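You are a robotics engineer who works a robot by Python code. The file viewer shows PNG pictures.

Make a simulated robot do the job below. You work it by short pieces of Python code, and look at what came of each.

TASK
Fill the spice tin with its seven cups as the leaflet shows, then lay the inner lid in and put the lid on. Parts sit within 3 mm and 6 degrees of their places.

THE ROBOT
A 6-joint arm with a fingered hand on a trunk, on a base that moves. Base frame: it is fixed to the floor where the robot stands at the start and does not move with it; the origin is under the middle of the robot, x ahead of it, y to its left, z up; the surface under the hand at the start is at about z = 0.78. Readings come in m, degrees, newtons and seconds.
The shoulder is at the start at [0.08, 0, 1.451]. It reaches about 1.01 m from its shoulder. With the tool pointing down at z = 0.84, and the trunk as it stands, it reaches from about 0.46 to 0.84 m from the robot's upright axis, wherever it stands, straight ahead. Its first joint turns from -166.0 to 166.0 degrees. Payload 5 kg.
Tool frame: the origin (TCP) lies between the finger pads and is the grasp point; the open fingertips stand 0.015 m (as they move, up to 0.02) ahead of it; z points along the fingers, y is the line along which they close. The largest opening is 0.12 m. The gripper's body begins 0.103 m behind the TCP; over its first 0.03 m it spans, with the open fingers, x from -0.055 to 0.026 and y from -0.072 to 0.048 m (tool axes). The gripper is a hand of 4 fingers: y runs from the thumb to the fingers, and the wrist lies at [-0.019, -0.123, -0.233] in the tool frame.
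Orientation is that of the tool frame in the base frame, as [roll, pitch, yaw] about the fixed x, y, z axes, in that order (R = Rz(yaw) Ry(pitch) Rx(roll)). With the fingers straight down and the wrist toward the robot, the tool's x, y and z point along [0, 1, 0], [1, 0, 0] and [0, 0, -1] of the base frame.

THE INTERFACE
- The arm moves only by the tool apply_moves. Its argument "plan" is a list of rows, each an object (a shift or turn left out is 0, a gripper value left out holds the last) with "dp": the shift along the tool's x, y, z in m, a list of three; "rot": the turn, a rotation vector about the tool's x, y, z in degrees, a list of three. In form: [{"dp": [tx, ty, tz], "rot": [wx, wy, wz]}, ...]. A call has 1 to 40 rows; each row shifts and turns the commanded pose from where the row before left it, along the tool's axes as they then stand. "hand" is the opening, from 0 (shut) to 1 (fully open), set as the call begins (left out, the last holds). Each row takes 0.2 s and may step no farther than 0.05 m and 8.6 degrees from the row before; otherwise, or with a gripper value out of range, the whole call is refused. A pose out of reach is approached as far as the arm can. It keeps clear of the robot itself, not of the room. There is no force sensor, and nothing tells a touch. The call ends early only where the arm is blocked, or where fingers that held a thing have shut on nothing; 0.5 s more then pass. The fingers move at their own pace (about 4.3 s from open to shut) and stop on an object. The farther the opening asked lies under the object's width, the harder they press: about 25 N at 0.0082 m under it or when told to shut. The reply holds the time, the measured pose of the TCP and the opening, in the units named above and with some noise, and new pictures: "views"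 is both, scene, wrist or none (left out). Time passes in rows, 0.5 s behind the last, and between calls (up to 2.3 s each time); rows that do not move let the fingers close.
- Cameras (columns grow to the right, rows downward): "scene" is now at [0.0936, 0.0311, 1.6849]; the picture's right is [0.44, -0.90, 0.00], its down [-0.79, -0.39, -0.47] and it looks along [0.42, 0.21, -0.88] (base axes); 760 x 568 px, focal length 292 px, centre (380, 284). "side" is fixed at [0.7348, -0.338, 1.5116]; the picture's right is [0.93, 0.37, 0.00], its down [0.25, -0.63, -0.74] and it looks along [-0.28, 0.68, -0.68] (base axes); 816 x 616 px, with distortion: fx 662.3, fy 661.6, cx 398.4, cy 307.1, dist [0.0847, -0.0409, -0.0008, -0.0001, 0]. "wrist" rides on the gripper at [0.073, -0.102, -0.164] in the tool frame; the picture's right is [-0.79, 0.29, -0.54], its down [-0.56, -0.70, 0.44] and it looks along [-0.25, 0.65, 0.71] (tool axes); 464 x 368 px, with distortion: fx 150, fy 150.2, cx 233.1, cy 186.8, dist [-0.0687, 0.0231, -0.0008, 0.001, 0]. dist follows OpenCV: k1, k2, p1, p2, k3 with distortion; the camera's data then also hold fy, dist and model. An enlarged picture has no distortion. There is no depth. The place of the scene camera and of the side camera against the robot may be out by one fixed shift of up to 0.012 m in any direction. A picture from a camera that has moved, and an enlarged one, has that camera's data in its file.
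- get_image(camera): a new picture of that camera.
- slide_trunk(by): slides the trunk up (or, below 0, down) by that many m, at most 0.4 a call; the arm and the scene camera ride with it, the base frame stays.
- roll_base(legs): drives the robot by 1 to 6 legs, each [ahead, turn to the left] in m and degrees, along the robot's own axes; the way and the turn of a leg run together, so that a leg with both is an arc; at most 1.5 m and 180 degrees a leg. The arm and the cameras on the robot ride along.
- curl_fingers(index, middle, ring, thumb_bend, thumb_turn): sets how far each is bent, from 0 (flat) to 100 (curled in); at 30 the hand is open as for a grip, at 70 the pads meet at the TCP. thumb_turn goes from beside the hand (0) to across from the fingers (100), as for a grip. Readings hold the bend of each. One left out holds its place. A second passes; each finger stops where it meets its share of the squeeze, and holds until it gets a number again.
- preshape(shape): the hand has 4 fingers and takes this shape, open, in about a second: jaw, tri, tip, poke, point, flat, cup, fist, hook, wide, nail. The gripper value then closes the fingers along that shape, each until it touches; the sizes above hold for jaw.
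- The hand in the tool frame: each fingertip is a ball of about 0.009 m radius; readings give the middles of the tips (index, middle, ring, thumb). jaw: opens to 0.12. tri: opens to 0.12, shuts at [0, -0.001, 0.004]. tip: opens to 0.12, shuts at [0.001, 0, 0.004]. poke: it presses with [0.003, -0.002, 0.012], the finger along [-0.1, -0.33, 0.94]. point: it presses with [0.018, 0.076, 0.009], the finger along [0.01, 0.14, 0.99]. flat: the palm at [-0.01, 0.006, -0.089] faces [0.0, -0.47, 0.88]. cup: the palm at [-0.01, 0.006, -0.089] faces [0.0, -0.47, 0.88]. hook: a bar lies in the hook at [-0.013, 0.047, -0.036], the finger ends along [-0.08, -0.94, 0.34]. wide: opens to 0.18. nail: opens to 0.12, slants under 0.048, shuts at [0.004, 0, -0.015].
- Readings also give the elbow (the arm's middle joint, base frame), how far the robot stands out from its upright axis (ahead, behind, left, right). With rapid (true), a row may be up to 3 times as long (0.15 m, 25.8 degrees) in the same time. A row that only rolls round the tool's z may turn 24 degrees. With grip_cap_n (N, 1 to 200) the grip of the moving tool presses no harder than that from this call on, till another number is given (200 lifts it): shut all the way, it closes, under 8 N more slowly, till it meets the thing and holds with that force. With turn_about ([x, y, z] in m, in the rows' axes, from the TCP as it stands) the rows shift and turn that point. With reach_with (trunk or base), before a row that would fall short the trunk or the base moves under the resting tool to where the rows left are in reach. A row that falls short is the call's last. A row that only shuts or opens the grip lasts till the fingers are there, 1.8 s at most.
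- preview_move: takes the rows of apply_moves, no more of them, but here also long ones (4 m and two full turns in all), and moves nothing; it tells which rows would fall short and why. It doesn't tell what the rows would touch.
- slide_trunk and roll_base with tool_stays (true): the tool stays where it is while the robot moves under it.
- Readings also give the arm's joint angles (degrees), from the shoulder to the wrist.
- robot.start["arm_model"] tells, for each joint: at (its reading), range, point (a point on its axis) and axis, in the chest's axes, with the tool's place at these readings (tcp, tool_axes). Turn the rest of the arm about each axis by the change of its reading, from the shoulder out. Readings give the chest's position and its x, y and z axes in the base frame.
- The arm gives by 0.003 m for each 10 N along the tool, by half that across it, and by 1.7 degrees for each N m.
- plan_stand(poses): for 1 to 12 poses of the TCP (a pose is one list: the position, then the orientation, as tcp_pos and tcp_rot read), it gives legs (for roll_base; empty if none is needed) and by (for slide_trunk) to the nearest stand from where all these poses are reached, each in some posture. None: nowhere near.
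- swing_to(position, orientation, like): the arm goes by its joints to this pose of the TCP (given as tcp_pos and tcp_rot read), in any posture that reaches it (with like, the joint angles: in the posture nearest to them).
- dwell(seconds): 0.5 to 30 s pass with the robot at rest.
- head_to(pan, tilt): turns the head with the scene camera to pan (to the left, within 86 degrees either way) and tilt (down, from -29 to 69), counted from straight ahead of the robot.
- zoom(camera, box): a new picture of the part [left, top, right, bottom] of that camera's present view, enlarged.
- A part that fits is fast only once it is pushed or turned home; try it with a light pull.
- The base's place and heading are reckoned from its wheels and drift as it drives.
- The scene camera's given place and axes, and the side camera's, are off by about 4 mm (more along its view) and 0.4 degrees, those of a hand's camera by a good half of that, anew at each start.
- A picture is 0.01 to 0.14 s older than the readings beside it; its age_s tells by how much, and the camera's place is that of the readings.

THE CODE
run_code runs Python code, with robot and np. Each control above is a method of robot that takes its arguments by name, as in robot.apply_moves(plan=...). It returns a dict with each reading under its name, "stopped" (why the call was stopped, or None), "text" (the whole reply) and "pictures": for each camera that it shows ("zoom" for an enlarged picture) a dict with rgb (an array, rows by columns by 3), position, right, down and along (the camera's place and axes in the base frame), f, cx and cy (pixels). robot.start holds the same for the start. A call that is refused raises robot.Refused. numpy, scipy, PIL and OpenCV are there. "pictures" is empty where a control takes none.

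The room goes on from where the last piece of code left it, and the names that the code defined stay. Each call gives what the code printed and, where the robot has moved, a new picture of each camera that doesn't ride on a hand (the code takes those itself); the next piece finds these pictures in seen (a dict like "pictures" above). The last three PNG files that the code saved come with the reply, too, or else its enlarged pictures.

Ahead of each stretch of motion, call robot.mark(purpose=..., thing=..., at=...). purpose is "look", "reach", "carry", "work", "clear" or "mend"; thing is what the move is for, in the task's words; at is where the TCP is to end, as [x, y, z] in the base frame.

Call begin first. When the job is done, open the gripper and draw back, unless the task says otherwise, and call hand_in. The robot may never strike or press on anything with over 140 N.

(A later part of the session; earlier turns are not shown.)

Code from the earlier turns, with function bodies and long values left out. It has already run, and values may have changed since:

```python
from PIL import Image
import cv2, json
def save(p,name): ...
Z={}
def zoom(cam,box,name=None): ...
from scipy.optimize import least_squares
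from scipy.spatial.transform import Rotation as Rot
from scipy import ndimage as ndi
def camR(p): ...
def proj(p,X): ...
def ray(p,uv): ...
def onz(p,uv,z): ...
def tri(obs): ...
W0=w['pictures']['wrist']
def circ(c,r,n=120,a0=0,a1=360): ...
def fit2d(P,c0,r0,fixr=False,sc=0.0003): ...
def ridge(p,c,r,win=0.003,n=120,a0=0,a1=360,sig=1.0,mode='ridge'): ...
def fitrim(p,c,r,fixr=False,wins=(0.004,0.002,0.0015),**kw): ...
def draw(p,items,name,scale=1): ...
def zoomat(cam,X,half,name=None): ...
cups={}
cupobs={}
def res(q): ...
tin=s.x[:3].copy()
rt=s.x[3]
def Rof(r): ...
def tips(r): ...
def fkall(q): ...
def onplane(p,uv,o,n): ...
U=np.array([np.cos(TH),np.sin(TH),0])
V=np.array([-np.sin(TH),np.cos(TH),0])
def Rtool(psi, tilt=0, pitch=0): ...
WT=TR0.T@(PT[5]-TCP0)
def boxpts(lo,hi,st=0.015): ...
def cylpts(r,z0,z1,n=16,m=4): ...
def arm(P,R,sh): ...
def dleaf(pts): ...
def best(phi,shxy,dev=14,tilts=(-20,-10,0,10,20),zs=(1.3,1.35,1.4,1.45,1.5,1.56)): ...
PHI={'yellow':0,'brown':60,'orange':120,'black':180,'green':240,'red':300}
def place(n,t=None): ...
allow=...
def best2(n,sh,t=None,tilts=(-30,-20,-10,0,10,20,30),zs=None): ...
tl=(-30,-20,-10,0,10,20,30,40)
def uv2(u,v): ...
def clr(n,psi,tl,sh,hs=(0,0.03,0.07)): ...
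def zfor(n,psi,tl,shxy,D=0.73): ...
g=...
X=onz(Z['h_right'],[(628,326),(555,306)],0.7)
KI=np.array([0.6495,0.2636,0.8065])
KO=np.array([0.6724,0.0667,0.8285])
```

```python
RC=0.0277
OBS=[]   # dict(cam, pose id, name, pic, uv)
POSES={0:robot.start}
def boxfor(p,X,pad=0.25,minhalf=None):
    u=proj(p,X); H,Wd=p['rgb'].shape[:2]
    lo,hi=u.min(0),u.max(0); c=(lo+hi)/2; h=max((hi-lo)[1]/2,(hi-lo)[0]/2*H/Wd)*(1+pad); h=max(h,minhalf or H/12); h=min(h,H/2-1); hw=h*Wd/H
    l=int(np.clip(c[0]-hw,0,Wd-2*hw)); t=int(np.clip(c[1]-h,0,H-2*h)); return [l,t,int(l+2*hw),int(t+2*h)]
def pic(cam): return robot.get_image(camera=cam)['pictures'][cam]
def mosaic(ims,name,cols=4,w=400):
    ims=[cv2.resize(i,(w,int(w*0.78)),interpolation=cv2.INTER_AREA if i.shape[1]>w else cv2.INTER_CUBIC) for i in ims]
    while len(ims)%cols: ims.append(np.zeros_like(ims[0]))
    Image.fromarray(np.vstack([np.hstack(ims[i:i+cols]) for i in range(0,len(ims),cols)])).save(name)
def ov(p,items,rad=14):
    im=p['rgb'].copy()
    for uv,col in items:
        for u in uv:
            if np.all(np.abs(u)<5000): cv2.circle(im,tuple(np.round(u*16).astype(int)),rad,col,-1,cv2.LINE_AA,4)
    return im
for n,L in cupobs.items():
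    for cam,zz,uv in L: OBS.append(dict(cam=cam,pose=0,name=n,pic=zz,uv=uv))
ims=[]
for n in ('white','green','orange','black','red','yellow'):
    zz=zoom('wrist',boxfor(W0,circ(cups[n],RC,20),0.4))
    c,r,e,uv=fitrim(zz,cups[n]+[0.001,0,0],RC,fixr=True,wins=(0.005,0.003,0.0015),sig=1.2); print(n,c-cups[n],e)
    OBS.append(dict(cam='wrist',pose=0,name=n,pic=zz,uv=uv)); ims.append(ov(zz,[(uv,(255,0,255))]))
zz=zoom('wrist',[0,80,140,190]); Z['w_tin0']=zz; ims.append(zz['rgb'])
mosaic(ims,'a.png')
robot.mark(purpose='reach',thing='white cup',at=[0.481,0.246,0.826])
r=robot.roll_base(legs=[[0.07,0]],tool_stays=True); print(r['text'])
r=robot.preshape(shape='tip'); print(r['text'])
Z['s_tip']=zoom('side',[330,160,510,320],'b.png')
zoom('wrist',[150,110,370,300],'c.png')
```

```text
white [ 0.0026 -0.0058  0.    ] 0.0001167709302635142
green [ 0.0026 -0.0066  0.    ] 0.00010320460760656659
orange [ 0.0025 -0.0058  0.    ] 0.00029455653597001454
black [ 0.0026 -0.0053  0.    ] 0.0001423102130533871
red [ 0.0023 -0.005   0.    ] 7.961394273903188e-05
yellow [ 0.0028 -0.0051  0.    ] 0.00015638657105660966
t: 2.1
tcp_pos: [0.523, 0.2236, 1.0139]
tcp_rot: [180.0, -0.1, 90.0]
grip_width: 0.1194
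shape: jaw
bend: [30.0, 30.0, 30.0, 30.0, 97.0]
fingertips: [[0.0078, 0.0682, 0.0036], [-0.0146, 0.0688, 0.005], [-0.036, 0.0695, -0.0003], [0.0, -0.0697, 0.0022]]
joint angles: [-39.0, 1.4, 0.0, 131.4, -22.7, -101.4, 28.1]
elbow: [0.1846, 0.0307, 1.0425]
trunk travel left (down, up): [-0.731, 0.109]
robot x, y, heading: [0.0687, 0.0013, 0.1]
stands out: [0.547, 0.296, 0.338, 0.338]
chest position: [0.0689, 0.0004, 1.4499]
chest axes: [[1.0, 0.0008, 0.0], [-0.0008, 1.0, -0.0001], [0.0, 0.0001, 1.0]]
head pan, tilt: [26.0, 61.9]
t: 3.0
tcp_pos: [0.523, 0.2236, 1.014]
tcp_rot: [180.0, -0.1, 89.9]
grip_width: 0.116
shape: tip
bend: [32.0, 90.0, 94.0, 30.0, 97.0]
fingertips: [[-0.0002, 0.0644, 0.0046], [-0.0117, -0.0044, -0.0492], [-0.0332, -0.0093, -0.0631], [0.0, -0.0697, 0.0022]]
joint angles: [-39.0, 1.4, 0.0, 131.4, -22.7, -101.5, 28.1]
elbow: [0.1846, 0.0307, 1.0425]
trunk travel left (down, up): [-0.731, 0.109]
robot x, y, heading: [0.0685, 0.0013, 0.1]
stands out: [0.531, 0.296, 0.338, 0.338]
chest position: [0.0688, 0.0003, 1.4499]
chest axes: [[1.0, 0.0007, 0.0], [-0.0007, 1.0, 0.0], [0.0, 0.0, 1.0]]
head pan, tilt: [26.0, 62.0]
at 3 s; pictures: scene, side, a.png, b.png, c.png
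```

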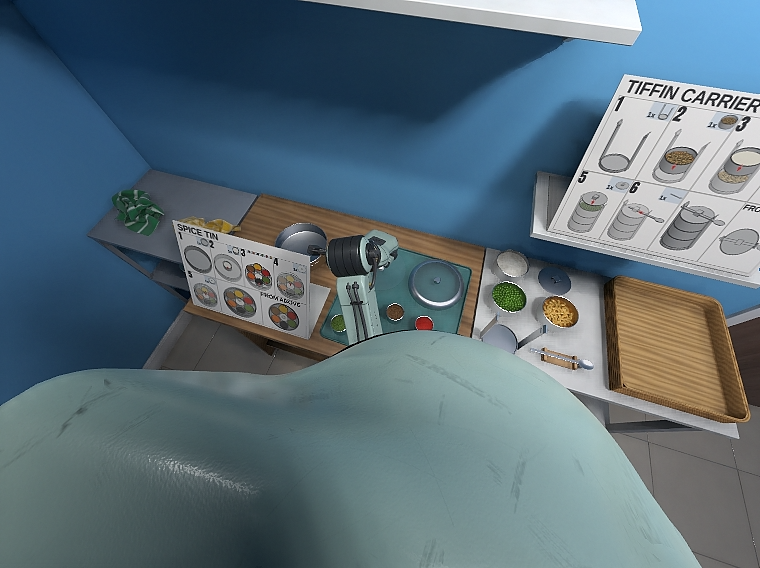

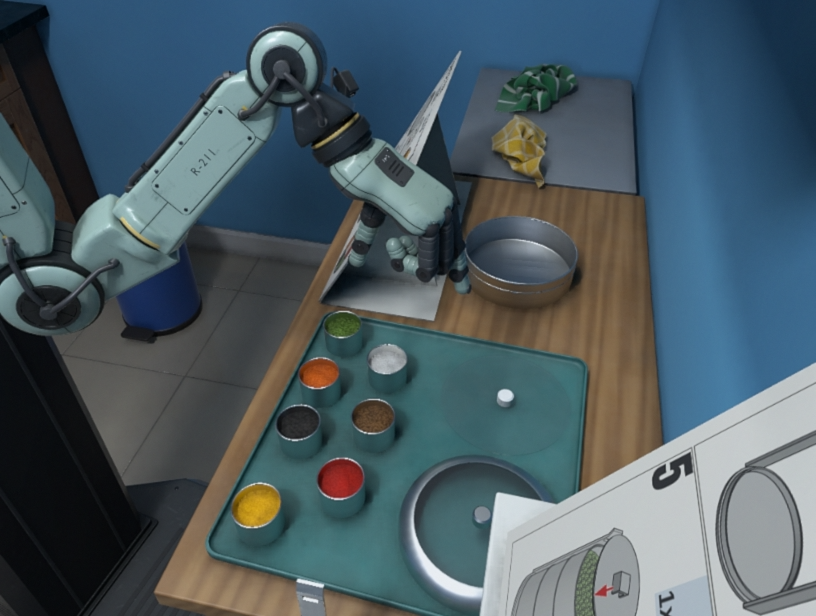

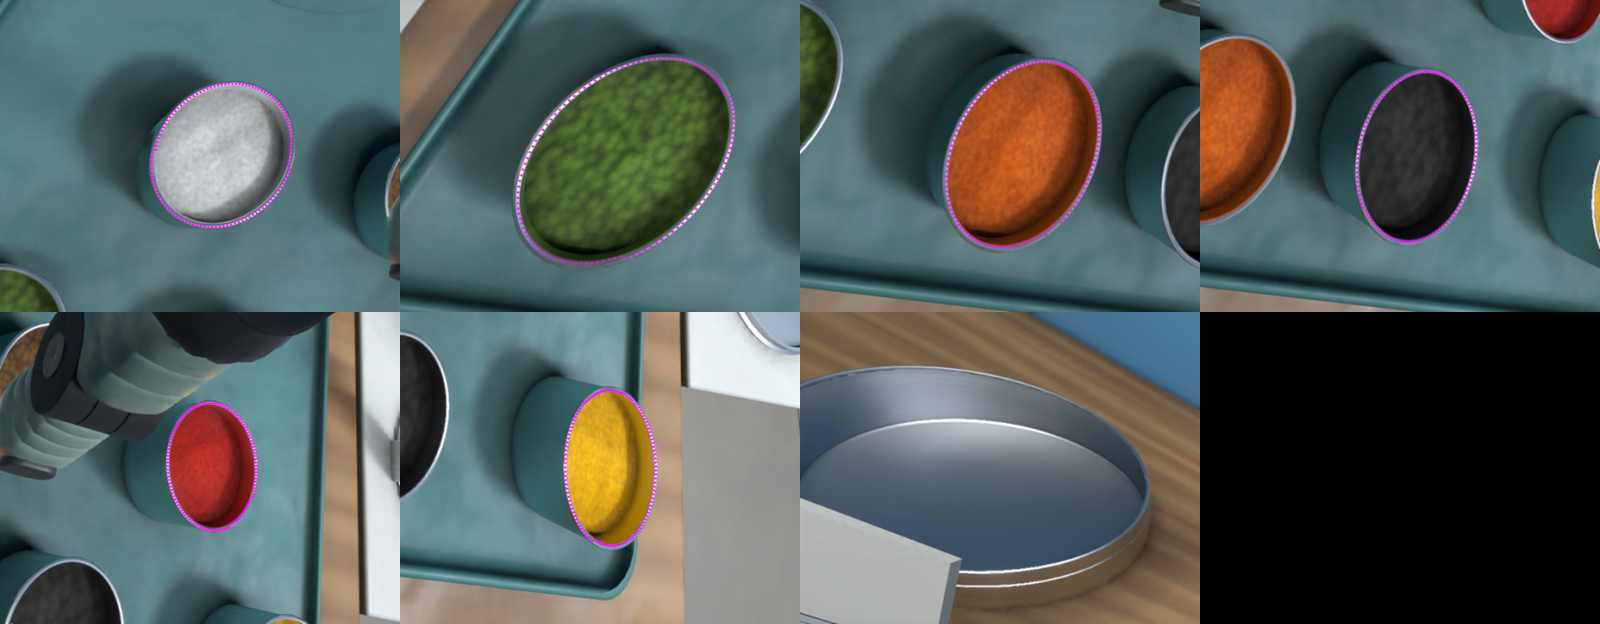

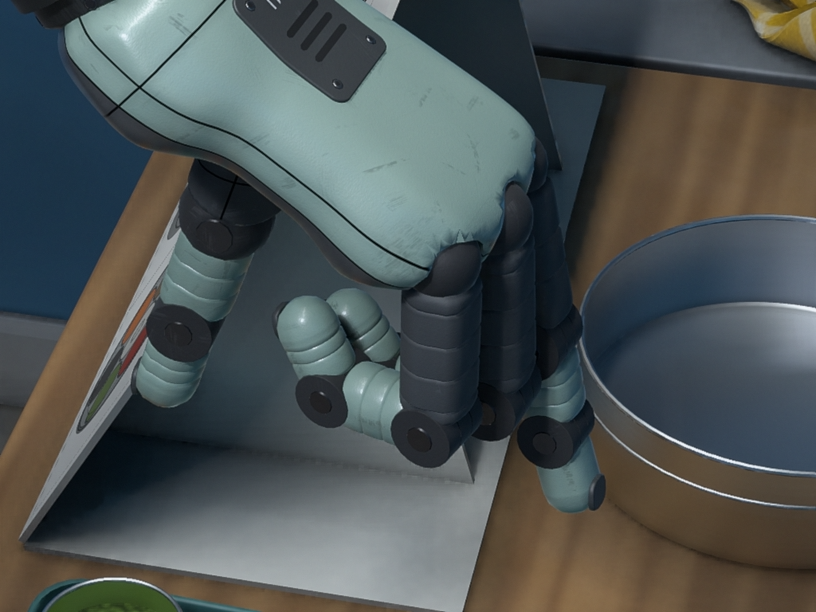

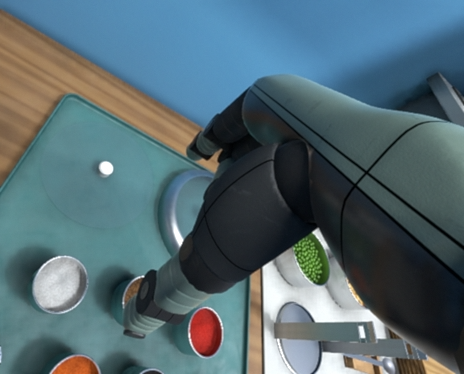

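```python
LAST=r; POSES[1]=r
P=np.array(r['tcp_pos']); R=Rof(r); p=Z['s_tip']
def intool(p,uv,x,r): 
    P=np.array(r['tcp_pos']); R=Rof(r); return (onplane(p,uv,P+R[:,0]*x,R[:,0])-P)@R
print('index tip',intool(p,(570,484),0,r),'thumb tip',intool(p,(165,378),0,r),'ring tip',intool(p,(307,326),-0.033,r))
print('ring pip,dip',intool(p,[(419,439),(321,401)],-0.044,r))
print('mid pip',intool(p,[(485,413)],-0.022,r),'index dip',intool(p,[(543,441)],-0.009,r),'thumb ip',intool(p,[(177,335)],-0.010,r))
print('elbow real',r['elbow'],arm(P,R,np.array([0.1488,0,1.45]))['E'])
W1=pic('wrist'); print((W1['position']-P)@R, (W0['position']-np.array(robot.start['tcp_pos']))@Rof(robot.start))
ims=[]
for n in ('white','green','orange','black','red','yellow'):
    zz=zoom('wrist',boxfor(W1,circ(cups[n],RC,20),0.4))
    c,r_,e,uv=fitrim(zz,cups[n]+[0.002,-0.005,0],RC,fixr=True,wins=(0.004,0.003,0.0015),sig=1.5); print(n,c-cups[n],e)
    OBS.append(dict(cam='wrist',pose=1,name=n,pic=zz,uv=uv))
Z['s_tin1']=zoom('side',[455,208,590,310],'a.png')
H1=pic('scene'); Z['h_tin1']=zoom('scene',boxfor(H1,circ(tin,rt,20)),'b.png')
Z['w_tin1']=zoom('wrist',[0,80,140,190],'c.png')
for n in ('green','brown'):
    zz=zoom('scene',boxfor(H1,circ(cups[n],RC,20))); c,r_,e,uv=fitrim(zz,cups[n]-[0,0.002,0],RC,fixr=True,sig=1.2); print('scene',n,c-cups[n],e)
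    OBS.append(dict(cam='scene',pose=1,name=n,pic=zz,uv=uv))
```

```text
index tip [[ 0.      0.0639 -0.0014]] thumb tip [[-0.     -0.0693 -0.002 ]] ring tip [[-0.033  -0.0072 -0.0635]]
ring pip,dip [[-0.044   0.0311 -0.0426]
 [-0.044   0.0015 -0.0473]]
mid pip [[-0.022  0.043 -0.039]] index dip [[-0.009   0.0571 -0.0229]] thumb ip [[-0.01   -0.0594 -0.0289]]
elbow real [0.1846, 0.0307, 1.0425] [0.1863 0.0305 1.0439]
[ 0.0739 -0.1011 -0.1654] [ 0.0747 -0.1018 -0.1649]
white [ 0.0025 -0.0056  0.    ] 0.00014275366313973477
green [ 0.0024 -0.0064  0.    ] 8.304733429681174e-05
orange [ 0.0025 -0.0059  0.    ] 0.00020020027065488846
black [ 0.0026 -0.0055  0.    ] 0.00013603132155409932
red [ 0.0024 -0.0051  0.    ] 9.099958576246243e-05
yellow [ 0.0029 -0.0054  0.    ] 0.00012849508484397663
scene green [ 0.0003 -0.0024  0.    ] 0.00010316596530015112
scene brown [-0.0001 -0.0021  0.    ] 0.00010311357727995143
at 3 s; pictures: a.png, b.png, c.png
```

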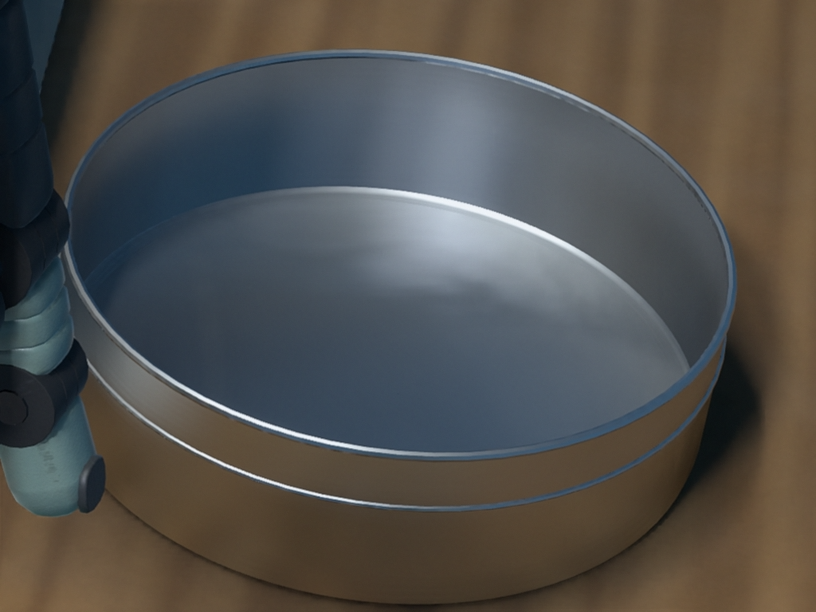

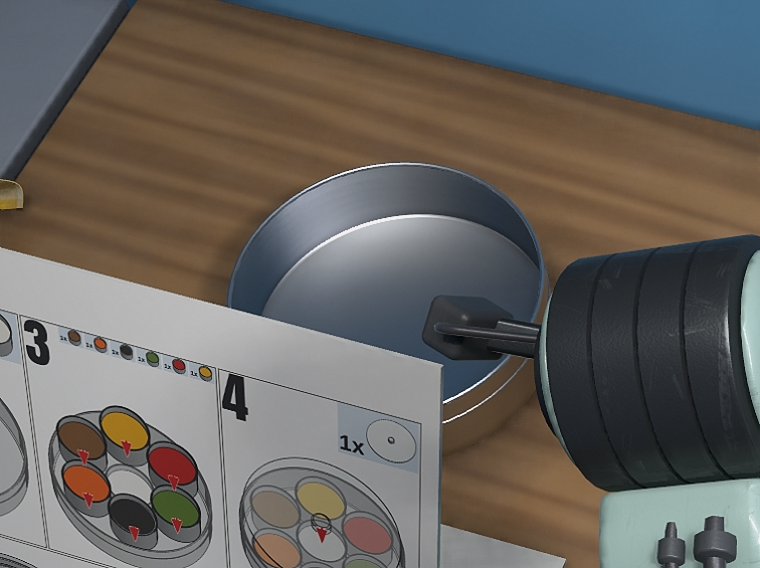

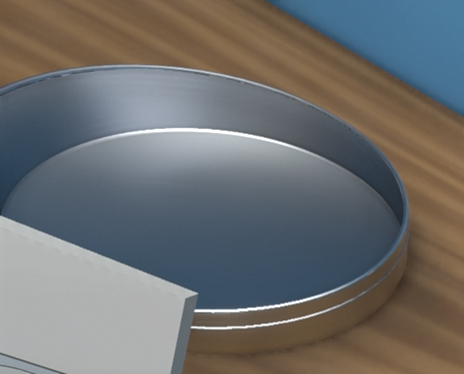

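```python
TINPTS={'s_tin1':[(82,163),(130,113),(200,77),(280,57),(360,52),(450,62),(550,92),(640,141),(700,198),(728,250),(733,285),(722,335),(690,379),(620,424),(540,448),(440,457),(340,448),(240,417),(160,371),(100,310),(72,255)],
 'h_tin1':[(230,297),(243,255),(280,208),(330,177),(400,164),(460,175),(510,207),(540,255),(545,285),(540,318),(515,362),(480,388),(446,402)],
 'w_tin1':[(5,87),(60,71),(130,66),(200,73),(280,96),(350,136),(395,185),(407,220),(395,255),(350,286),(280,305),(205,311)]}
ims=[]
for k,cam in (('s_tin1','side'),('h_tin1','scene'),('w_tin1','wrist')):
    q,e=fit2d(onz(Z[k],TINPTS[k],0.838),tin,rt); 
    uv=ridge(Z[k],np.r_[q[:2],0.838],q[2],0.001,n=180,sig=1.3); Pq=onz(Z[k],uv,0.838); q2,e2=fit2d(Pq,q,q[2]); print(k,q,e,q2,e2)
    ims.append(ov(Z[k],[(proj(Z[k],circ(np.r_[q[:2],0.838],q[2],60)),(255,0,0))]))
    OBS.append(dict(cam=cam,pose=1,name='tin',pic=Z[k],uv=np.array(TINPTS[k],float)))
mosaic(ims,'a.png',3,600)
tin_side=np.r_[fit2d(onz(Z['s_tin1'],TINPTS['s_tin1'],0.838),tin,rt)[0][:2],0.838]
def zat(p,uv,c,r):
    return least_squares(lambda z: np.hypot(*(onz(p,uv,z[0])[0,:2]-c[:2]))-r,[0.80]).x[0]
print('tin bottom',zat(Z['s_tin'],(400,554),tin_side,0.092),'bead',zat(Z['s_tin1'],(420,508),tin_side,0.093),'floor',zat(Z['s_tin1'],(350,190),tin_side,0.090))
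print('cup bottom',zat(cupobs['red'][0][1],(420,541),cups['red'],0.028))
def dbox(pts,lo,hi):
    q=np.c_[pts@U,pts@V,pts[:,2]]; return np.linalg.norm(q-np.clip(q,lo,hi),axis=1).min()
sc=np.array([0.7053,-0.0972,0]); th=np.array([0.5672,-0.1222,0])
def clear(P,R,sh):
    a=arm(P,R,sh)
    if a is None: return None
    pts=a['pts']; ax=a['W']+np.linspace(0,1,30)[:,None]*(a['E']-a['W'])
    return dict(leaf=dleaf(pts),axis=dleaf(ax),shelf=dbox(pts,[sc@U,-1,1.11],[1,sc@V,1.5]),tiffin=dbox(pts,[0.45,-0.5,0.7],[0.9,th@V+0.01,0.965]),
      table=dbox(pts,[0.338,-0.19,0.7],[0.9,0.75,0.79]),cups=dbox(pts,[0.39,-0.12,0.7],[0.55,0.25,0.83]),wall=0.89-(pts@U).max(),q6=a['q6']/1000,D=a['D'])
def show(c): return 'unreach' if c is None else ' '.join('%s %d'%(k,v*1000) for k,v in c.items())
PL={'white':(85,0),'orange':(54,25),'brown':(126,-28),'black':(92,12),'yellow':(76,0),'green':(150,-10),'red':(30,12)}
for z_ in (1.22,1.25):
  sh=np.array([0.149,0,z_]); print('SHOULDER',z_)
  for n,(psi,t) in PL.items():
    for h in (0,0.065): print(' place',n,h,show(clear(np.r_[place(n),0.828+h],Rtool(psi+9.3,t),sh)))
  for n,(psi,t) in PL.items():
    az=np.degrees(np.arctan2(cups[n][1],cups[n][0]-0.149))
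    for h in (0,0.06): print(' pick',n,round(az),h,show(clear(np.r_[cups[n][:2],0.83+h],Rtool(az+15-t,t),sh)))
```

```text
s_tin1 [0.5929 0.553  0.0917] 0.00024399362953202164 [0.5924 0.5539 0.0914] 0.00015619089335456443
h_tin1 [0.5917 0.5518 0.0914] 0.0012634352683457695 [0.5921 0.5526 0.0916] 0.00036160377884233985
w_tin1 [0.5918 0.5445 0.0882] 0.00261341596030739 [0.5935 0.546  0.0886] 0.0005358465286206121
tin bottom 0.7865041823152694 bead 0.8215557643322559 floor 0.788954670918066
cup bottom 0.7894613111172243
SHOULDER 1.22
 place white 0 leaf 45 axis 78 shelf 405 tiffin 281 table 96 cups 65 wall 148 q6 89 D 658
 place white 0.065 leaf 33 axis 72 shelf 398 tiffin 288 table 128 cups 88 wall 148 q6 96 D 646
 place orange 0 leaf 38 axis 73 shelf 419 tiffin 283 table 64 cups 44 wall 160 q6 81 D 657
 place orange 0.065 leaf 26 axis 60 shelf 411 tiffin 289 table 110 cups 70 wall 160 q6 88 D 642
 place brown 0 leaf 32 axis 73 shelf 401 tiffin 292 table 75 cups 74 wall 130 q6 82 D 690
 place brown 0.065 leaf 22 axis 65 shelf 397 tiffin 298 table 140 cups 107 wall 129 q6 89 D 676
 place black 0 leaf 38 axis 79 shelf 405 tiffin 283 table 82 cups 63 wall 144 q6 97 D 666
 place black 0.065 leaf 26 axis 70 shelf 398 tiffin 289 table 129 cups 89 wall 144 q6 104 D 652
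 place yellow 0 leaf 58 axis 90 shelf 384 tiffin 283 table 96 cups 87 wall 92 q6 81 D 691
 place yellow 0.065 leaf 48 axis 88 shelf 379 tiffin 290 table 160 cups 120 wall 92 q6 88 D 679
 place green 0 leaf 54 axis 99 shelf 373 tiffin 282 table 90 cups 96 wall 91 q6 113 D 702
 place green 0.065 leaf 42 axis 99 shelf 368 tiffin 288 table 155 cups 131 wall 90 q6 119 D 691
 place red 0 leaf 49 axis 86 shelf 415 tiffin 258 table 55 cups 15 wall 132 q6 84 D 594
 place red 0.065 leaf 46 axis 82 shelf 408 tiffin 267 table 77 cups 37 wall 132 q6 92 D 579
 pick white 37 0 leaf 118 axis 246 shelf 314 tiffin 219 table 28 cups 34 wall 321 q6 107 D 341
 pick white 37 0.06 leaf 107 axis 258 shelf 312 tiffin 215 table 15 cups 30 wall 321 q6 119 D 318
 pick orange 36 0 leaf 188 axis 358 shelf 329 tiffin 157 table 66 cups 26 wall 416 q6 101 D 272
 pick orange 36 0.06 leaf 190 axis 371 shelf 323 tiffin 182 table 71 cups 86 wall 416 q6 114 D 235
 pick brown 22 0 leaf 191 axis 313 shelf 324 tiffin 183 table 72 cups 37 wall 349 q6 95 D 290
 pick brown 22 0.06 leaf 187 axis 326 shelf 307 tiffin 203 table 55 cups 66 wall 349 q6 110 D 258
 pick black 21 0 leaf 255 axis 399 shelf 328 tiffin 138 table 84 cups 44 wall 423 q6 108 D 248
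 pick black 21 0.06 leaf 256 axis 383 shelf 306 tiffin 150 table 73 cups 97 wall 423 q6 123 D 212
 pick yellow -4 0 leaf 324 axis 400 shelf 311 tiffin 53 table 98 cups 58 wall 448 q6 109 D 236
 pick yellow -4 0.06 leaf 331 axis 392 shelf 279 tiffin 55 table 88 cups 109 wall 448 q6 126 D 201
 pick green 49 0 leaf 58 axis 232 shelf 399 tiffin 270 table 56 cups 52 wall 407 q6 106 D 301
 pick green 49 0.06 leaf 73 axis 251 shelf 398 tiffin 252 table 38 cups 56 wall 407 q6 120 D 275
 pick red 8 0 leaf 284 axis 387 shelf 255 tiffin 73 table 61 cups 44 wall 364 q6 107 D 300
 pick red 8 0.06 leaf 292 axis 381 shelf 231 tiffin 86 table 48 cups 55 wall 364 q6 120 D 272
SHOULDER 1.25
 place white 0 leaf 40 axis 74 shelf 399 tiffin 280 table 96 cups 80 wall 148 q6 85 D 666
 place white 0.065 leaf 27 axis 73 shelf 393 tiffin 287 table 147 cups 107 wall 148 q6 93 D 651
 place orange 0 leaf 32 axis 69 shelf 411 tiffin 281 table 64 cups 60 wall 160 q6 77 D 666
 place orange 0.065 leaf 20 axis 59 shelf 406 tiffin 286 table 129 cups 90 wall 160 q6 84 D 648
 place brown 0 leaf 25 axis 69 shelf 395 tiffin 292 table 75 cups 91 wall 130 q6 79 D 698
 place brown 0.065 leaf 16 axis 67 shelf 392 tiffin 297 table 140 cups 121 wall 129 q6 86 D 682
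 place black 0 leaf 33 axis 75 shelf 398 tiffin 281 table 82 cups 78 wall 145 q6 94 D 674
 place black 0.065 leaf 20 axis 72 shelf 393 tiffin 287 table 147 cups 109 wall 144 q6 101 D 658
 place yellow 0 leaf 52 axis 87 shelf 379 tiffin 284 table 96 cups 103 wall 92 q6 77 D 699
 place yellow 0.065 leaf 42 axis 90 shelf 375 tiffin 290 table 161 cups 135 wall 92 q6 85 D 684
 place green 0 leaf 49 axis 98 shelf 368 tiffin 283 table 90 cups 113 wall 92 q6 109 D 710
 place green 0.065 leaf 38 axis 102 shelf 365 tiffin 289 table 155 cups 144 wall 91 q6 116 D 695
 place red 0 leaf 49 axis 84 shelf 412 tiffin 256 table 77 cups 37 wall 132 q6 80 D 603
 place red 0.065 leaf 44 axis 83 shelf 405 tiffin 263 table 96 cups 56 wall 132 q6 88 D 585
 pick white 37 0 leaf 118 axis 246 shelf 314 tiffin 222 table 47 cups 57 wall 321 q6 101 D 356
 pick white 37 0.06 leaf 107 axis 258 shelf 312 tiffin 223 table 49 cups 45 wall 321 q6 113 D 328
 pick orange 36 0 leaf 188 axis 358 shelf 329 tiffin 157 table 66 cups 26 wall 416 q6 94 D 294
 pick orange 36 0.06 leaf 190 axis 371 shelf 322 tiffin 182 table 108 cups 86 wall 416 q6 107 D 253
 pick brown 22 0 leaf 191 axis 313 shelf 324 tiffin 183 table 77 cups 37 wall 349 q6 88 D 309
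 pick brown 22 0.06 leaf 187 axis 326 shelf 307 tiffin 205 table 80 cups 97 wall 349 q6 102 D 273
 pick black 21 0 leaf 255 axis 401 shelf 328 tiffin 138 table 84 cups 44 wall 423 q6 100 D 269
 pick black 21 0.06 leaf 256 axis 401 shelf 306 tiffin 150 table 110 cups 104 wall 423 q6 115 D 229
 pick yellow -4 0 leaf 324 axis 411 shelf 311 tiffin 53 table 98 cups 58 wall 448 q6 101 D 257
 pick yellow -4 0.06 leaf 335 axis 398 shelf 279 tiffin 55 table 122 cups 118 wall 448 q6 117 D 217
 pick green 49 0 leaf 58 axis 232 shelf 398 tiffin 271 table 83 cups 52 wall 407 q6 100 D 318
 pick green 49 0.06 leaf 73 axis 251 shelf 397 tiffin 261 table 75 cups 84 wall 407 q6 113 D 287
 pick red 8 0 leaf 284 axis 396 shelf 255 tiffin 73 table 84 cups 44 wall 364 q6 101 D 318
 pick red 8 0.06 leaf 292 axis 387 shelf 231 tiffin 86 table 75 cups 86 wall 364 q6 113 D 285
at 3 s; pictures: a.png
```

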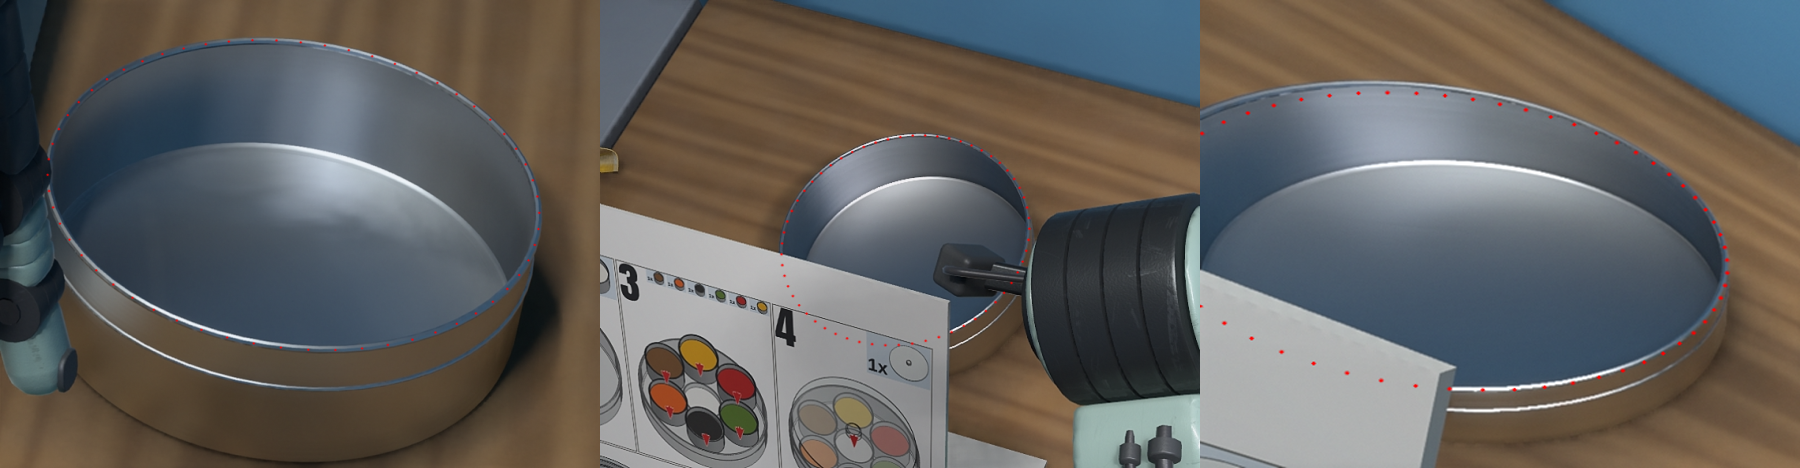

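```python
for k in TINPTS: print(k,fit2d(onz(Z[k],TINPTS[k],0.838),tin,rt,sc=0.01))
for ang in (-40,-55,-70):
  t2=tin+0.045*np.array([np.cos(np.radians(ang)),np.sin(np.radians(ang)),0])
  for z_ in (1.31,1.35):
    sh=np.array([0.149,0,z_]); out=[]
    for n,(psi,t) in {'white':(85,0),'orange':(54,20),'brown':(126,-20),'black':(95,8),'yellow':(76,0),'green':(150,-10),'red':(30,8)}.items():
        cs=[clear(np.r_[place(n,t2),0.828+h],Rtool(psi+9.3,t),sh) for h in (0,0.03,0.06)]
        out.append(n[:3]+(' --' if any(c is None for c in cs) else ' %d/%d D%d q%d'%(min(c['leaf'] for c in cs)*1e3,min(c['axis'] for c in cs)*1e3,cs[0]['D']*1e3,cs[2]['q6']*1e3)))
    print(ang,z_,' | '.join(out))
TL_={'white':0,'orange':20,'brown':-20,'black':8,'yellow':0,'green':-10,'red':8}
order=['white','orange','brown','black','yellow','green','red']
def fingerroom(n,psi,left):
    d=np.array([np.cos(np.radians(psi)),np.sin(np.radians(psi))])
    return min([np.linalg.norm(cups[n][:2]+s*0.049*d-cups[m][:2])-0.0283-0.011 for m in left for s in (1,-1)]+[0.099])
sh=np.array([0.149,0,1.32])
for i,n in enumerate(order):
    out=[]
    for psi in range(0,121,15):
        cs=[clear(np.r_[cups[n][:2],0.83+h],Rtool(psi,TL_[n]),sh) for h in (0,0.04)]
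        out.append('%d:f%d D%d q%d l%d'%(psi,fingerroom(n,psi,order[i+1:])*1e3,cs[1]['D']*1e3,cs[1]['q6']*1e3,min(min(c['leaf'],c['tiffin']) for c in cs)*1e3))
    print(n,' | '.join(out))
```

```text
s_tin1 (array([0.5931, 0.5529, 0.0912]), np.float64(0.0006809591937757681))
h_tin1 (array([0.5901, 0.551 , 0.0924]), np.float64(0.001200512557429645))
w_tin1 (array([0.5888, 0.5484, 0.0906]), np.float64(0.0013172223030066682))
-40 1.31 whi 48/105 D693 q86 | ora 31/81 D684 q79 | bro 39/115 D749 q81 | bla 39/98 D693 q96 | yel 62/122 D726 q77 | gre 67/136 D737 q110 | red 67/105 D631 q80
-40 1.35 whi 47/107 D708 q81 | ora 25/80 D701 q74 | bro -- | bla 38/100 D708 q91 | yel 60/132 D740 q71 | gre -- | red 66/105 D648 q74
-55 1.31 whi 50/105 D682 q88 | ora 31/81 D673 q80 | bro 34/104 D738 q84 | bla 39/99 D682 q97 | yel 63/120 D715 q79 | gre 68/133 D726 q112 | red 58/106 D621 q81
-55 1.35 whi 48/107 D697 q83 | ora 25/81 D690 q75 | bro -- | bla 38/100 D698 q93 | yel 62/127 D729 q74 | gre 70/143 D741 q107 | red 58/105 D638 q76
-70 1.31 whi 48/103 D671 q89 | ora 29/78 D663 q81 | bro 33/97 D728 q86 | bla 38/97 D671 q98 | yel 63/118 D704 q81 | gre 66/129 D715 q114 | red 48/104 D610 q82
-70 1.35 whi 46/104 D687 q84 | ora 24/79 D680 q76 | bro 36/110 D743 q81 | bla 37/97 D687 q94 | yel 61/122 D719 q76 | gre 68/136 D730 q109 | red 48/104 D628 q77
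white 0:f16 D376 q102 l43 | 15:f15 D364 q96 l75 | 30:f8 D361 q93 l107 | 45:f8 D367 q94 l110 | 60:f14 D382 q98 l110 | 75:f23 D404 q103 l112 | 90:f16 D430 q110 l116 | 105:f13 D459 q116 l123 | 120:f17 D487 q123 l125
orange 0:f24 D286 q80 l173 | 15:f34 D294 q82 l178 | 30:f43 D312 q91 l167 | 45:f30 D337 q100 l140 | 60:f17 D368 q109 l124 | 75:f6 D399 q117 l128 | 90:f0 D431 q124 l131 | 105:f-1 D459 q131 l142 | 120:f4 D484 q137 l143
brown 0:f17 D383 q105 l71 | 15:f9 D359 q97 l106 | 30:f7 D341 q90 l148 | 45:f11 D333 q87 l185 | 60:f20 D335 q89 l177 | 75:f13 D348 q94 l147 | 90:f10 D369 q103 l121 | 105:f13 D396 q111 l105 | 120:f21 D426 q119 l93
black 0:f26 D270 q86 l161 | 15:f37 D276 q88 l156 | 30:f50 D291 q96 l144 | 45:f58 D312 q105 l120 | 60:f47 D337 q113 l95 | 75:f38 D364 q121 l84 | 90:f33 D391 q128 l83 | 105:f34 D415 q134 l92 | 120:f23 D437 q141 l101
yellow 0:f32 D271 q89 l54 | 15:f21 D283 q96 l54 | 30:f13 D301 q104 l54 | 45:f11 D324 q113 l47 | 60:f15 D348 q121 l32 | 75:f24 D373 q128 l14 | 90:f36 D397 q135 l14 | 105:f49 D418 q141 l13 | 120:f62 D436 q147 l19
green 0:f99 D395 q115 l37 | 15:f99 D370 q107 l37 | 30:f99 D349 q100 l36 | 45:f99 D336 q94 l39 | 60:f99 D332 q92 l47 | 75:f99 D337 q93 l58 | 90:f99 D351 q99 l65 | 105:f99 D372 q105 l61 | 120:f99 D397 q113 l50
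red 0:f99 D321 q91 l92 | 15:f99 D336 q96 l79 | 30:f99 D358 q102 l62 | 45:f99 D385 q109 l50 | 60:f99 D413 q116 l43 | 75:f99 D442 q123 l40 | 90:f99 D470 q130 l44 | 105:f99 D493 q136 l44 | 120:f99 D513 q142 l37
at 3 s; pictures: none, as the robot has not moved
```

```python
from scipy.spatial.transform import Slerp
from scipy.interpolate import PchipInterpolator
LOG=[]
def cur(): return np.array(LAST['tcp_pos']),Rof(LAST)
def angles(R):
    M=Rtool(0).T@R; a=Rot.from_matrix(M).as_euler('ZYX',degrees=True); return np.array([-a[0],a[1],a[2]])
def shoulder(): return np.array(LAST['chest position'])+[0.08,0,0]
def path(wps,v=0.036,w=7.0,nmin=2,ease=0.25,start=None):
    P,R=cur() if start is None else start
    K=np.array([np.r_[P,angles(R)]]+[np.r_[k,np.zeros(6-len(k))] for k in wps])
    cost=lambda D: np.maximum(np.linalg.norm(D[:,:3],axis=1)/v,np.linalg.norm(D[:,3:],axis=1)/w)
    s=np.r_[0,np.cumsum(cost(np.diff(K,axis=0))+1e-6)]; f=PchipInterpolator(s,K)
    ss=np.linspace(0,s[-1],600); F=f(ss); L=np.r_[0,np.cumsum(cost(np.diff(F,axis=0))+1e-12)]
    n=max(nmin,int(np.ceil(L[-1]/(1-ease)))); t=np.linspace(0,1,1001); vel=np.clip(np.minimum(t,1-t)/max(ease,1e-6),0,1); c=np.cumsum(vel); c/=c[-1]
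    Q=f(np.interp(np.interp(np.arange(1,n+1)/n,t,c)*L[-1],L,ss))
    return [(P,R)]+[(q[:3],Rtool(*q[3:])) for q in Q]
def rows(ps):
    return [dict(dp=(R0.T@(P1-P0)).round(6).tolist(),rot=Rot.from_matrix(R0.T@R1).as_rotvec(degrees=True).round(4).tolist()) for (P0,R0),(P1,R1) in zip(ps[:-1],ps[1:])]
def check(ps,prev=True):
    cs=[clear(P,R,shoulder()) for P,R in ps]
    if any(c is None for c in cs): print('UNREACHABLE by model'); cs=[c for c in cs if c]
    m={k:min(c[k] for c in cs) for k in cs[0]}; m['q6']=max(c['q6'] for c in cs); m['Dmax']=max(c['D'] for c in cs)
    print(len(ps)-1,'rows',show(m))
    if prev: print(robot.preview_move(plan=rows(ps))['text'])
    return m
def note(r):
    global LAST
    LAST=r; w=pic('wrist'); LOG.append((r,{k:v for k,v in w.items() if k!='rgb'}))
    print('t',r['t'],'stop',r['stopped'],'tcp',r['tcp_pos'],angles(Rof(r)).round(1),'w',r['grip_width'],'I',r['fingertips'][0],'T',r['fingertips'][3],'bend',r['bend'],'chest',r['chest position'],'q',r['joint angles'])
    return r
def run(ps,**kw): return note(robot.apply_moves(plan=rows(ps),**kw))
DS=np.array([np.cos(np.radians(-62)),np.sin(np.radians(-62)),0])
tin0=np.array([0.5925,0.5505,0.838])
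hook=tin0+DS*0.070; hook[2]=0.824
Rh=Rtool(85); Ph=hook-Rh@np.array([0,0.045,0.009]); print(Ph)
robot.mark(purpose='reach',thing='spice tin',at=Ph.tolist())
note(robot.slide_trunk(by=-0.11))
ps=path([[0.60,0.33,0.90,55,0],[Ph[0],Ph[1],0.872,85,0],[*Ph,85,0]],v=0.04)
check(ps)
```

```text
[0.6214 0.4439 0.833 ]
t 4.9 stop None tcp [0.5236, 0.2245, 0.9046] [-0.   0.1 -0. ] w 0.116 I [-0.0002, 0.0644, 0.0046] T [0.0, -0.0697, 0.0022] bend [32.0, 93.0, 95.0, 30.0, 97.0] chest [0.0689, 0.0004, 1.3415] q [-39.0, 1.5, 0.0, 131.3, -22.7, -101.5, 28.1]
18 rows leaf 57 axis 145 shelf 295 tiffin 208 table 101 cups 95 wall 141 q6 101 D 383 Dmax 639
every row is in reach
fingertips at the last pose, as now bent (base frame): [[0.627, 0.507, 0.828], [0.633, 0.439, 0.888], [0.653, 0.433, 0.898], [0.615, 0.374, 0.831]]
at 5 s; pictures: scene, side
```

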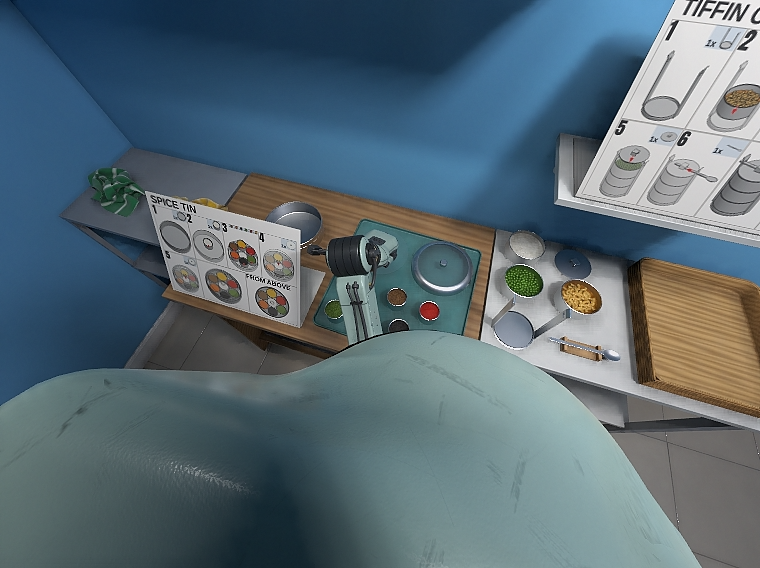

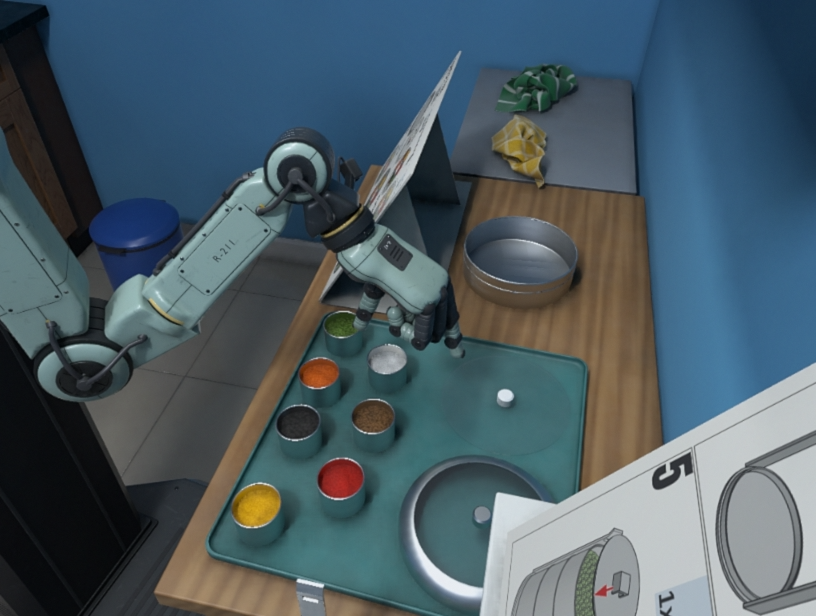

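```python
def visible(p,X,m=6):
    u=proj(p,X); H,Wd=p['rgb'].shape[:2]; d=(X-p['position'])@p['along']/np.linalg.norm(X-p['position'],axis=1)
    return (d>0.35).all() and u.min()>m and u[:,0].max()<Wd-m and u[:,1].max()<H-m
def collect(names,cam='wrist',off=(0.002,-0.005,0),ims=None,wins=(0.005,0.003,0.0015),thr=0.00035):
    p=pic(cam); pid=len(LOG)+1; POSES[pid]=LAST
    for n in names:
        if not visible(p,circ(cups[n],RC,20)): continue
        zz=zoom(cam,boxfor(p,circ(cups[n],RC,20),0.4))
        sg=max(1.0,0.0006*zz['f']/((cups[n]-zz['position'])@zz['along']))
        c,r_,e,uv=fitrim(zz,cups[n]+off,RC,fixr=True,wins=wins,sig=sg); print(cam,n,c-cups[n],round(e,5))
        if e<thr: OBS.append(dict(cam=cam,pose=pid,name=n,pic=zz,uv=uv))
        if ims is not None: ims.append(ov(zz,[(uv,(255,0,255))]))
ims=[]; collect(order,ims=ims); collect(['green','brown','red'],'scene',(0,-0.002,0),ims); mosaic(ims,'a.png',5,320)
Z['s_tin2']=zoom('side',[453,208,589,310]); Z['s_tip2']=zoom('side',[340,275,476,377]); R2=LAST
run(ps,hand=0.625,grip_cap_n=12)
W=pic('wrist'); Z['w_hook']=zoom('wrist',[100,80,330,300],'b.png'); Z['s_hook']=zoom('side',[430,190,620,350],'c.png')
```

```text
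wrist white [ 0.0019 -0.0063  0.    ] 0.00015
wrist orange [ 0.0018 -0.006   0.    ] 0.0002
wrist brown [ 0.0012 -0.0055  0.    ] 0.00039
wrist black [ 0.0018 -0.0055  0.    ] 9e-05
wrist green [ 0.0021 -0.0068  0.    ] 0.0002
wrist red [ 0.0014 -0.0053  0.    ] 8e-05
scene green [-0.0001 -0.0029  0.    ] 0.00012
scene brown [-0.0006 -0.0024  0.    ] 7e-05
scene red [-0.0009 -0.0019  0.    ] 8e-05
t 8.9 stop None tcp [0.6214, 0.4451, 0.8306] [85.1 -0.1 -0.1] w 0.0751 I [-0.0001, 0.0465, 0.0052] T [0.0001, -0.047, 0.0042] bend [44.0, 93.0, 95.0, 45.0, 100.0] chest [0.0692, 0.0005, 1.3415] q [-33.6, 30.5, 0.0, 75.0, 28.4, -81.4, -49.8]
at 9 s; pictures: scene, side, a.png, b.png, c.png
```

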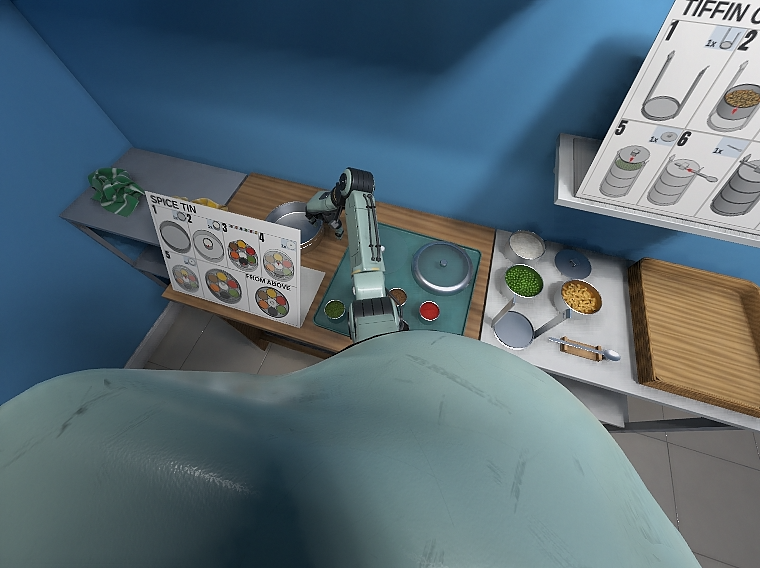

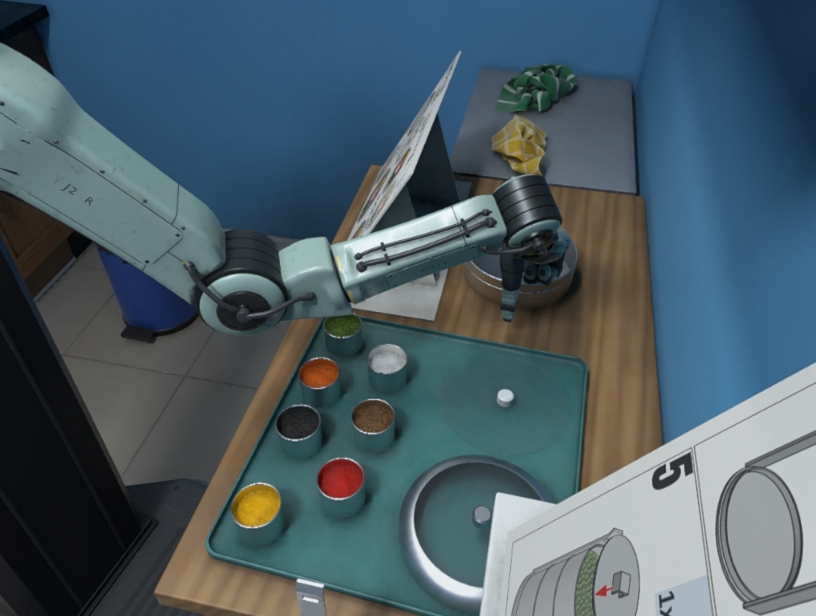

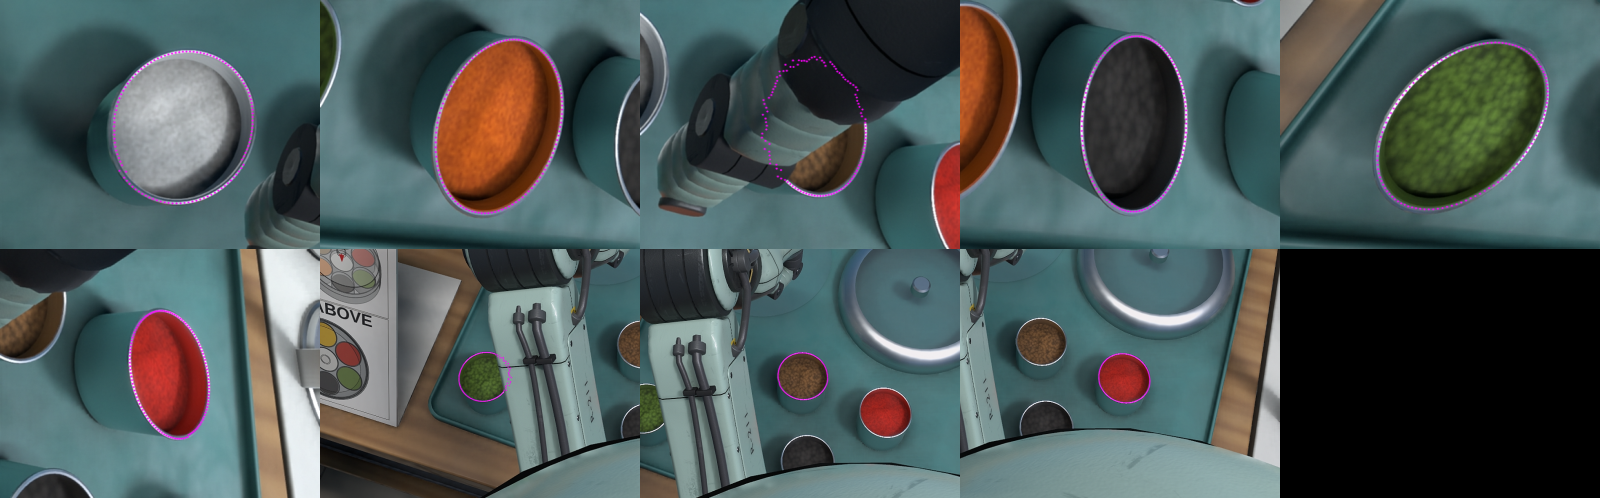

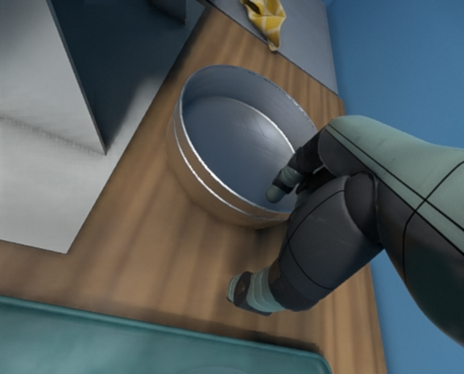

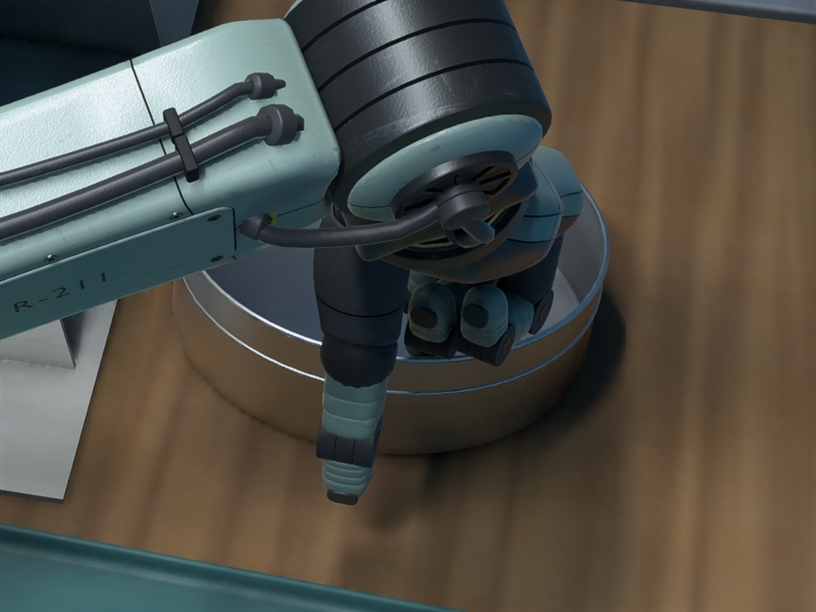

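```python
def ridgemap(p,sig):
    g=p['rgb'].astype(float).min(axis=2)
    return [ndi.gaussian_filter(g,sig,order=o)*sig**2 for o in ((0,2),(1,1),(2,0))]
def rscore(p,Hs,c,r,n=160,cap=8,ret=False):
    X=circ(c,r,n); u=proj(p,X); T=np.roll(u,-1,0)-np.roll(u,1,0); T/=np.linalg.norm(T,axis=1)[:,None]; nx,ny=T[:,1],-T[:,0]
    a,b,c_=[ndi.map_coordinates(H,[u[:,1],u[:,0]],order=1,cval=0) for H in Hs]
    s=-(a*nx*nx+2*b*nx*ny+c_*ny*ny)
    return s if ret else np.tanh(s/cap).mean()
def findring(p,c,r,span=0.008,step=0.0007,thr=2.0,fixr=True):
    c=np.array(c,float); sig=max(1.0,0.0005*p['f']/((c-p['position'])@p['along'])); Hs=ridgemap(p,sig)
    g=np.arange(-span,span+1e-9,step); b=max((rscore(p,Hs,c+[x,y,0],r),x,y) for x in g for y in g); c=c+[b[1],b[2],0]
    for it in range(2):
        ds=np.arange(-0.0012,0.00121,0.0001); S=np.array([rscore(p,Hs,c,r+d,ret=True) for d in ds]); k=S.argmax(0); ok=(S.max(0)>thr)&(k>0)&(k<len(ds)-1)
        a=np.linspace(0,2*np.pi,160,endpoint=False); X=(c+(r+ds[k])[:,None]*np.c_[np.cos(a),np.sin(a),0*a])[ok]
        q,e=fit2d(X,c,r,fixr); c[:2]=q[:2]; r=r if fixr else q[2]
    return c,r,e,proj(p,X),b[0]
RT=0.0913
OBS=[o for o in OBS if o['name']!='tin']; ims=[]
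Z['w_tin3']=zoom('wrist',boxfor(W,circ(tin0,RT,20),0.1))
for k,cam,pid in (('s_tin2','side',2),('h_tin1','scene',1),('h_tin','scene',0),('w_tin1','wrist',1),('w_tin3','wrist',3)):
    c,r_,e,uv,s=findring(Z[k],tin0,RT,0.009,fixr=False); print(k,c,r_,e,len(uv),s); ims.append(ov(Z[k],[(uv,(255,0,0))]))
    OBS.append(dict(cam=cam,pose=pid,name='tin0',pic=Z[k],uv=uv))
def ball(p,t,r=0.009,n=40):
    d=t-p['position']; d/=np.linalg.norm(d); a=np.cross(d,[0.3,0.2,1]); a/=np.linalg.norm(a); b=np.cross(d,a); s=np.linspace(0,2*np.pi,n,endpoint=False)
    return proj(p,t+r*(np.outer(np.cos(s),a)+np.outer(np.sin(s),b)))
tp=tips(LAST); R3=LAST
for i in (0,3):
    zz=zoom('wrist',boxfor(W,circ(tp[i],0.01,8))); Z['w_tip%d'%i]=zz; ims.append(ov(zz,[(ball(zz,tp[i]),(255,0,0))]))
ims.append(ov(Z['s_tip2'],[(ball(Z['s_tip2'],t),(255,0,0)) for t in tips(R2)]))
mosaic(ims,'a.png',3,600)
print('gap',0.0906-0.009-np.linalg.norm(tp[0][:2]-c[:2]))
ctin_before=c.copy()
```

```text
s_tin2 [0.5922 0.5541 0.838 ] 0.09137664809151652 0.00018784458739780352 154 0.7046949558946557
h_tin1 [0.5923 0.5526 0.838 ] 0.09153921335071073 0.0002501683589017645 110 0.5281198038355598
h_tin [0.5918 0.5527 0.838 ] 0.09151705411706056 0.00024071010530711534 101 0.39889046998028577
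w_tin1 [0.5927 0.5485 0.838 ] 0.09076781613631299 0.0002534082422671821 110 0.5200458170471067
w_tin3 [0.5943 0.5494 0.838 ] 0.08996435206046695 0.00012052646546251156 89 0.21273110317399863
gap 0.01580045951218642
at 9 s; pictures: a.png
```

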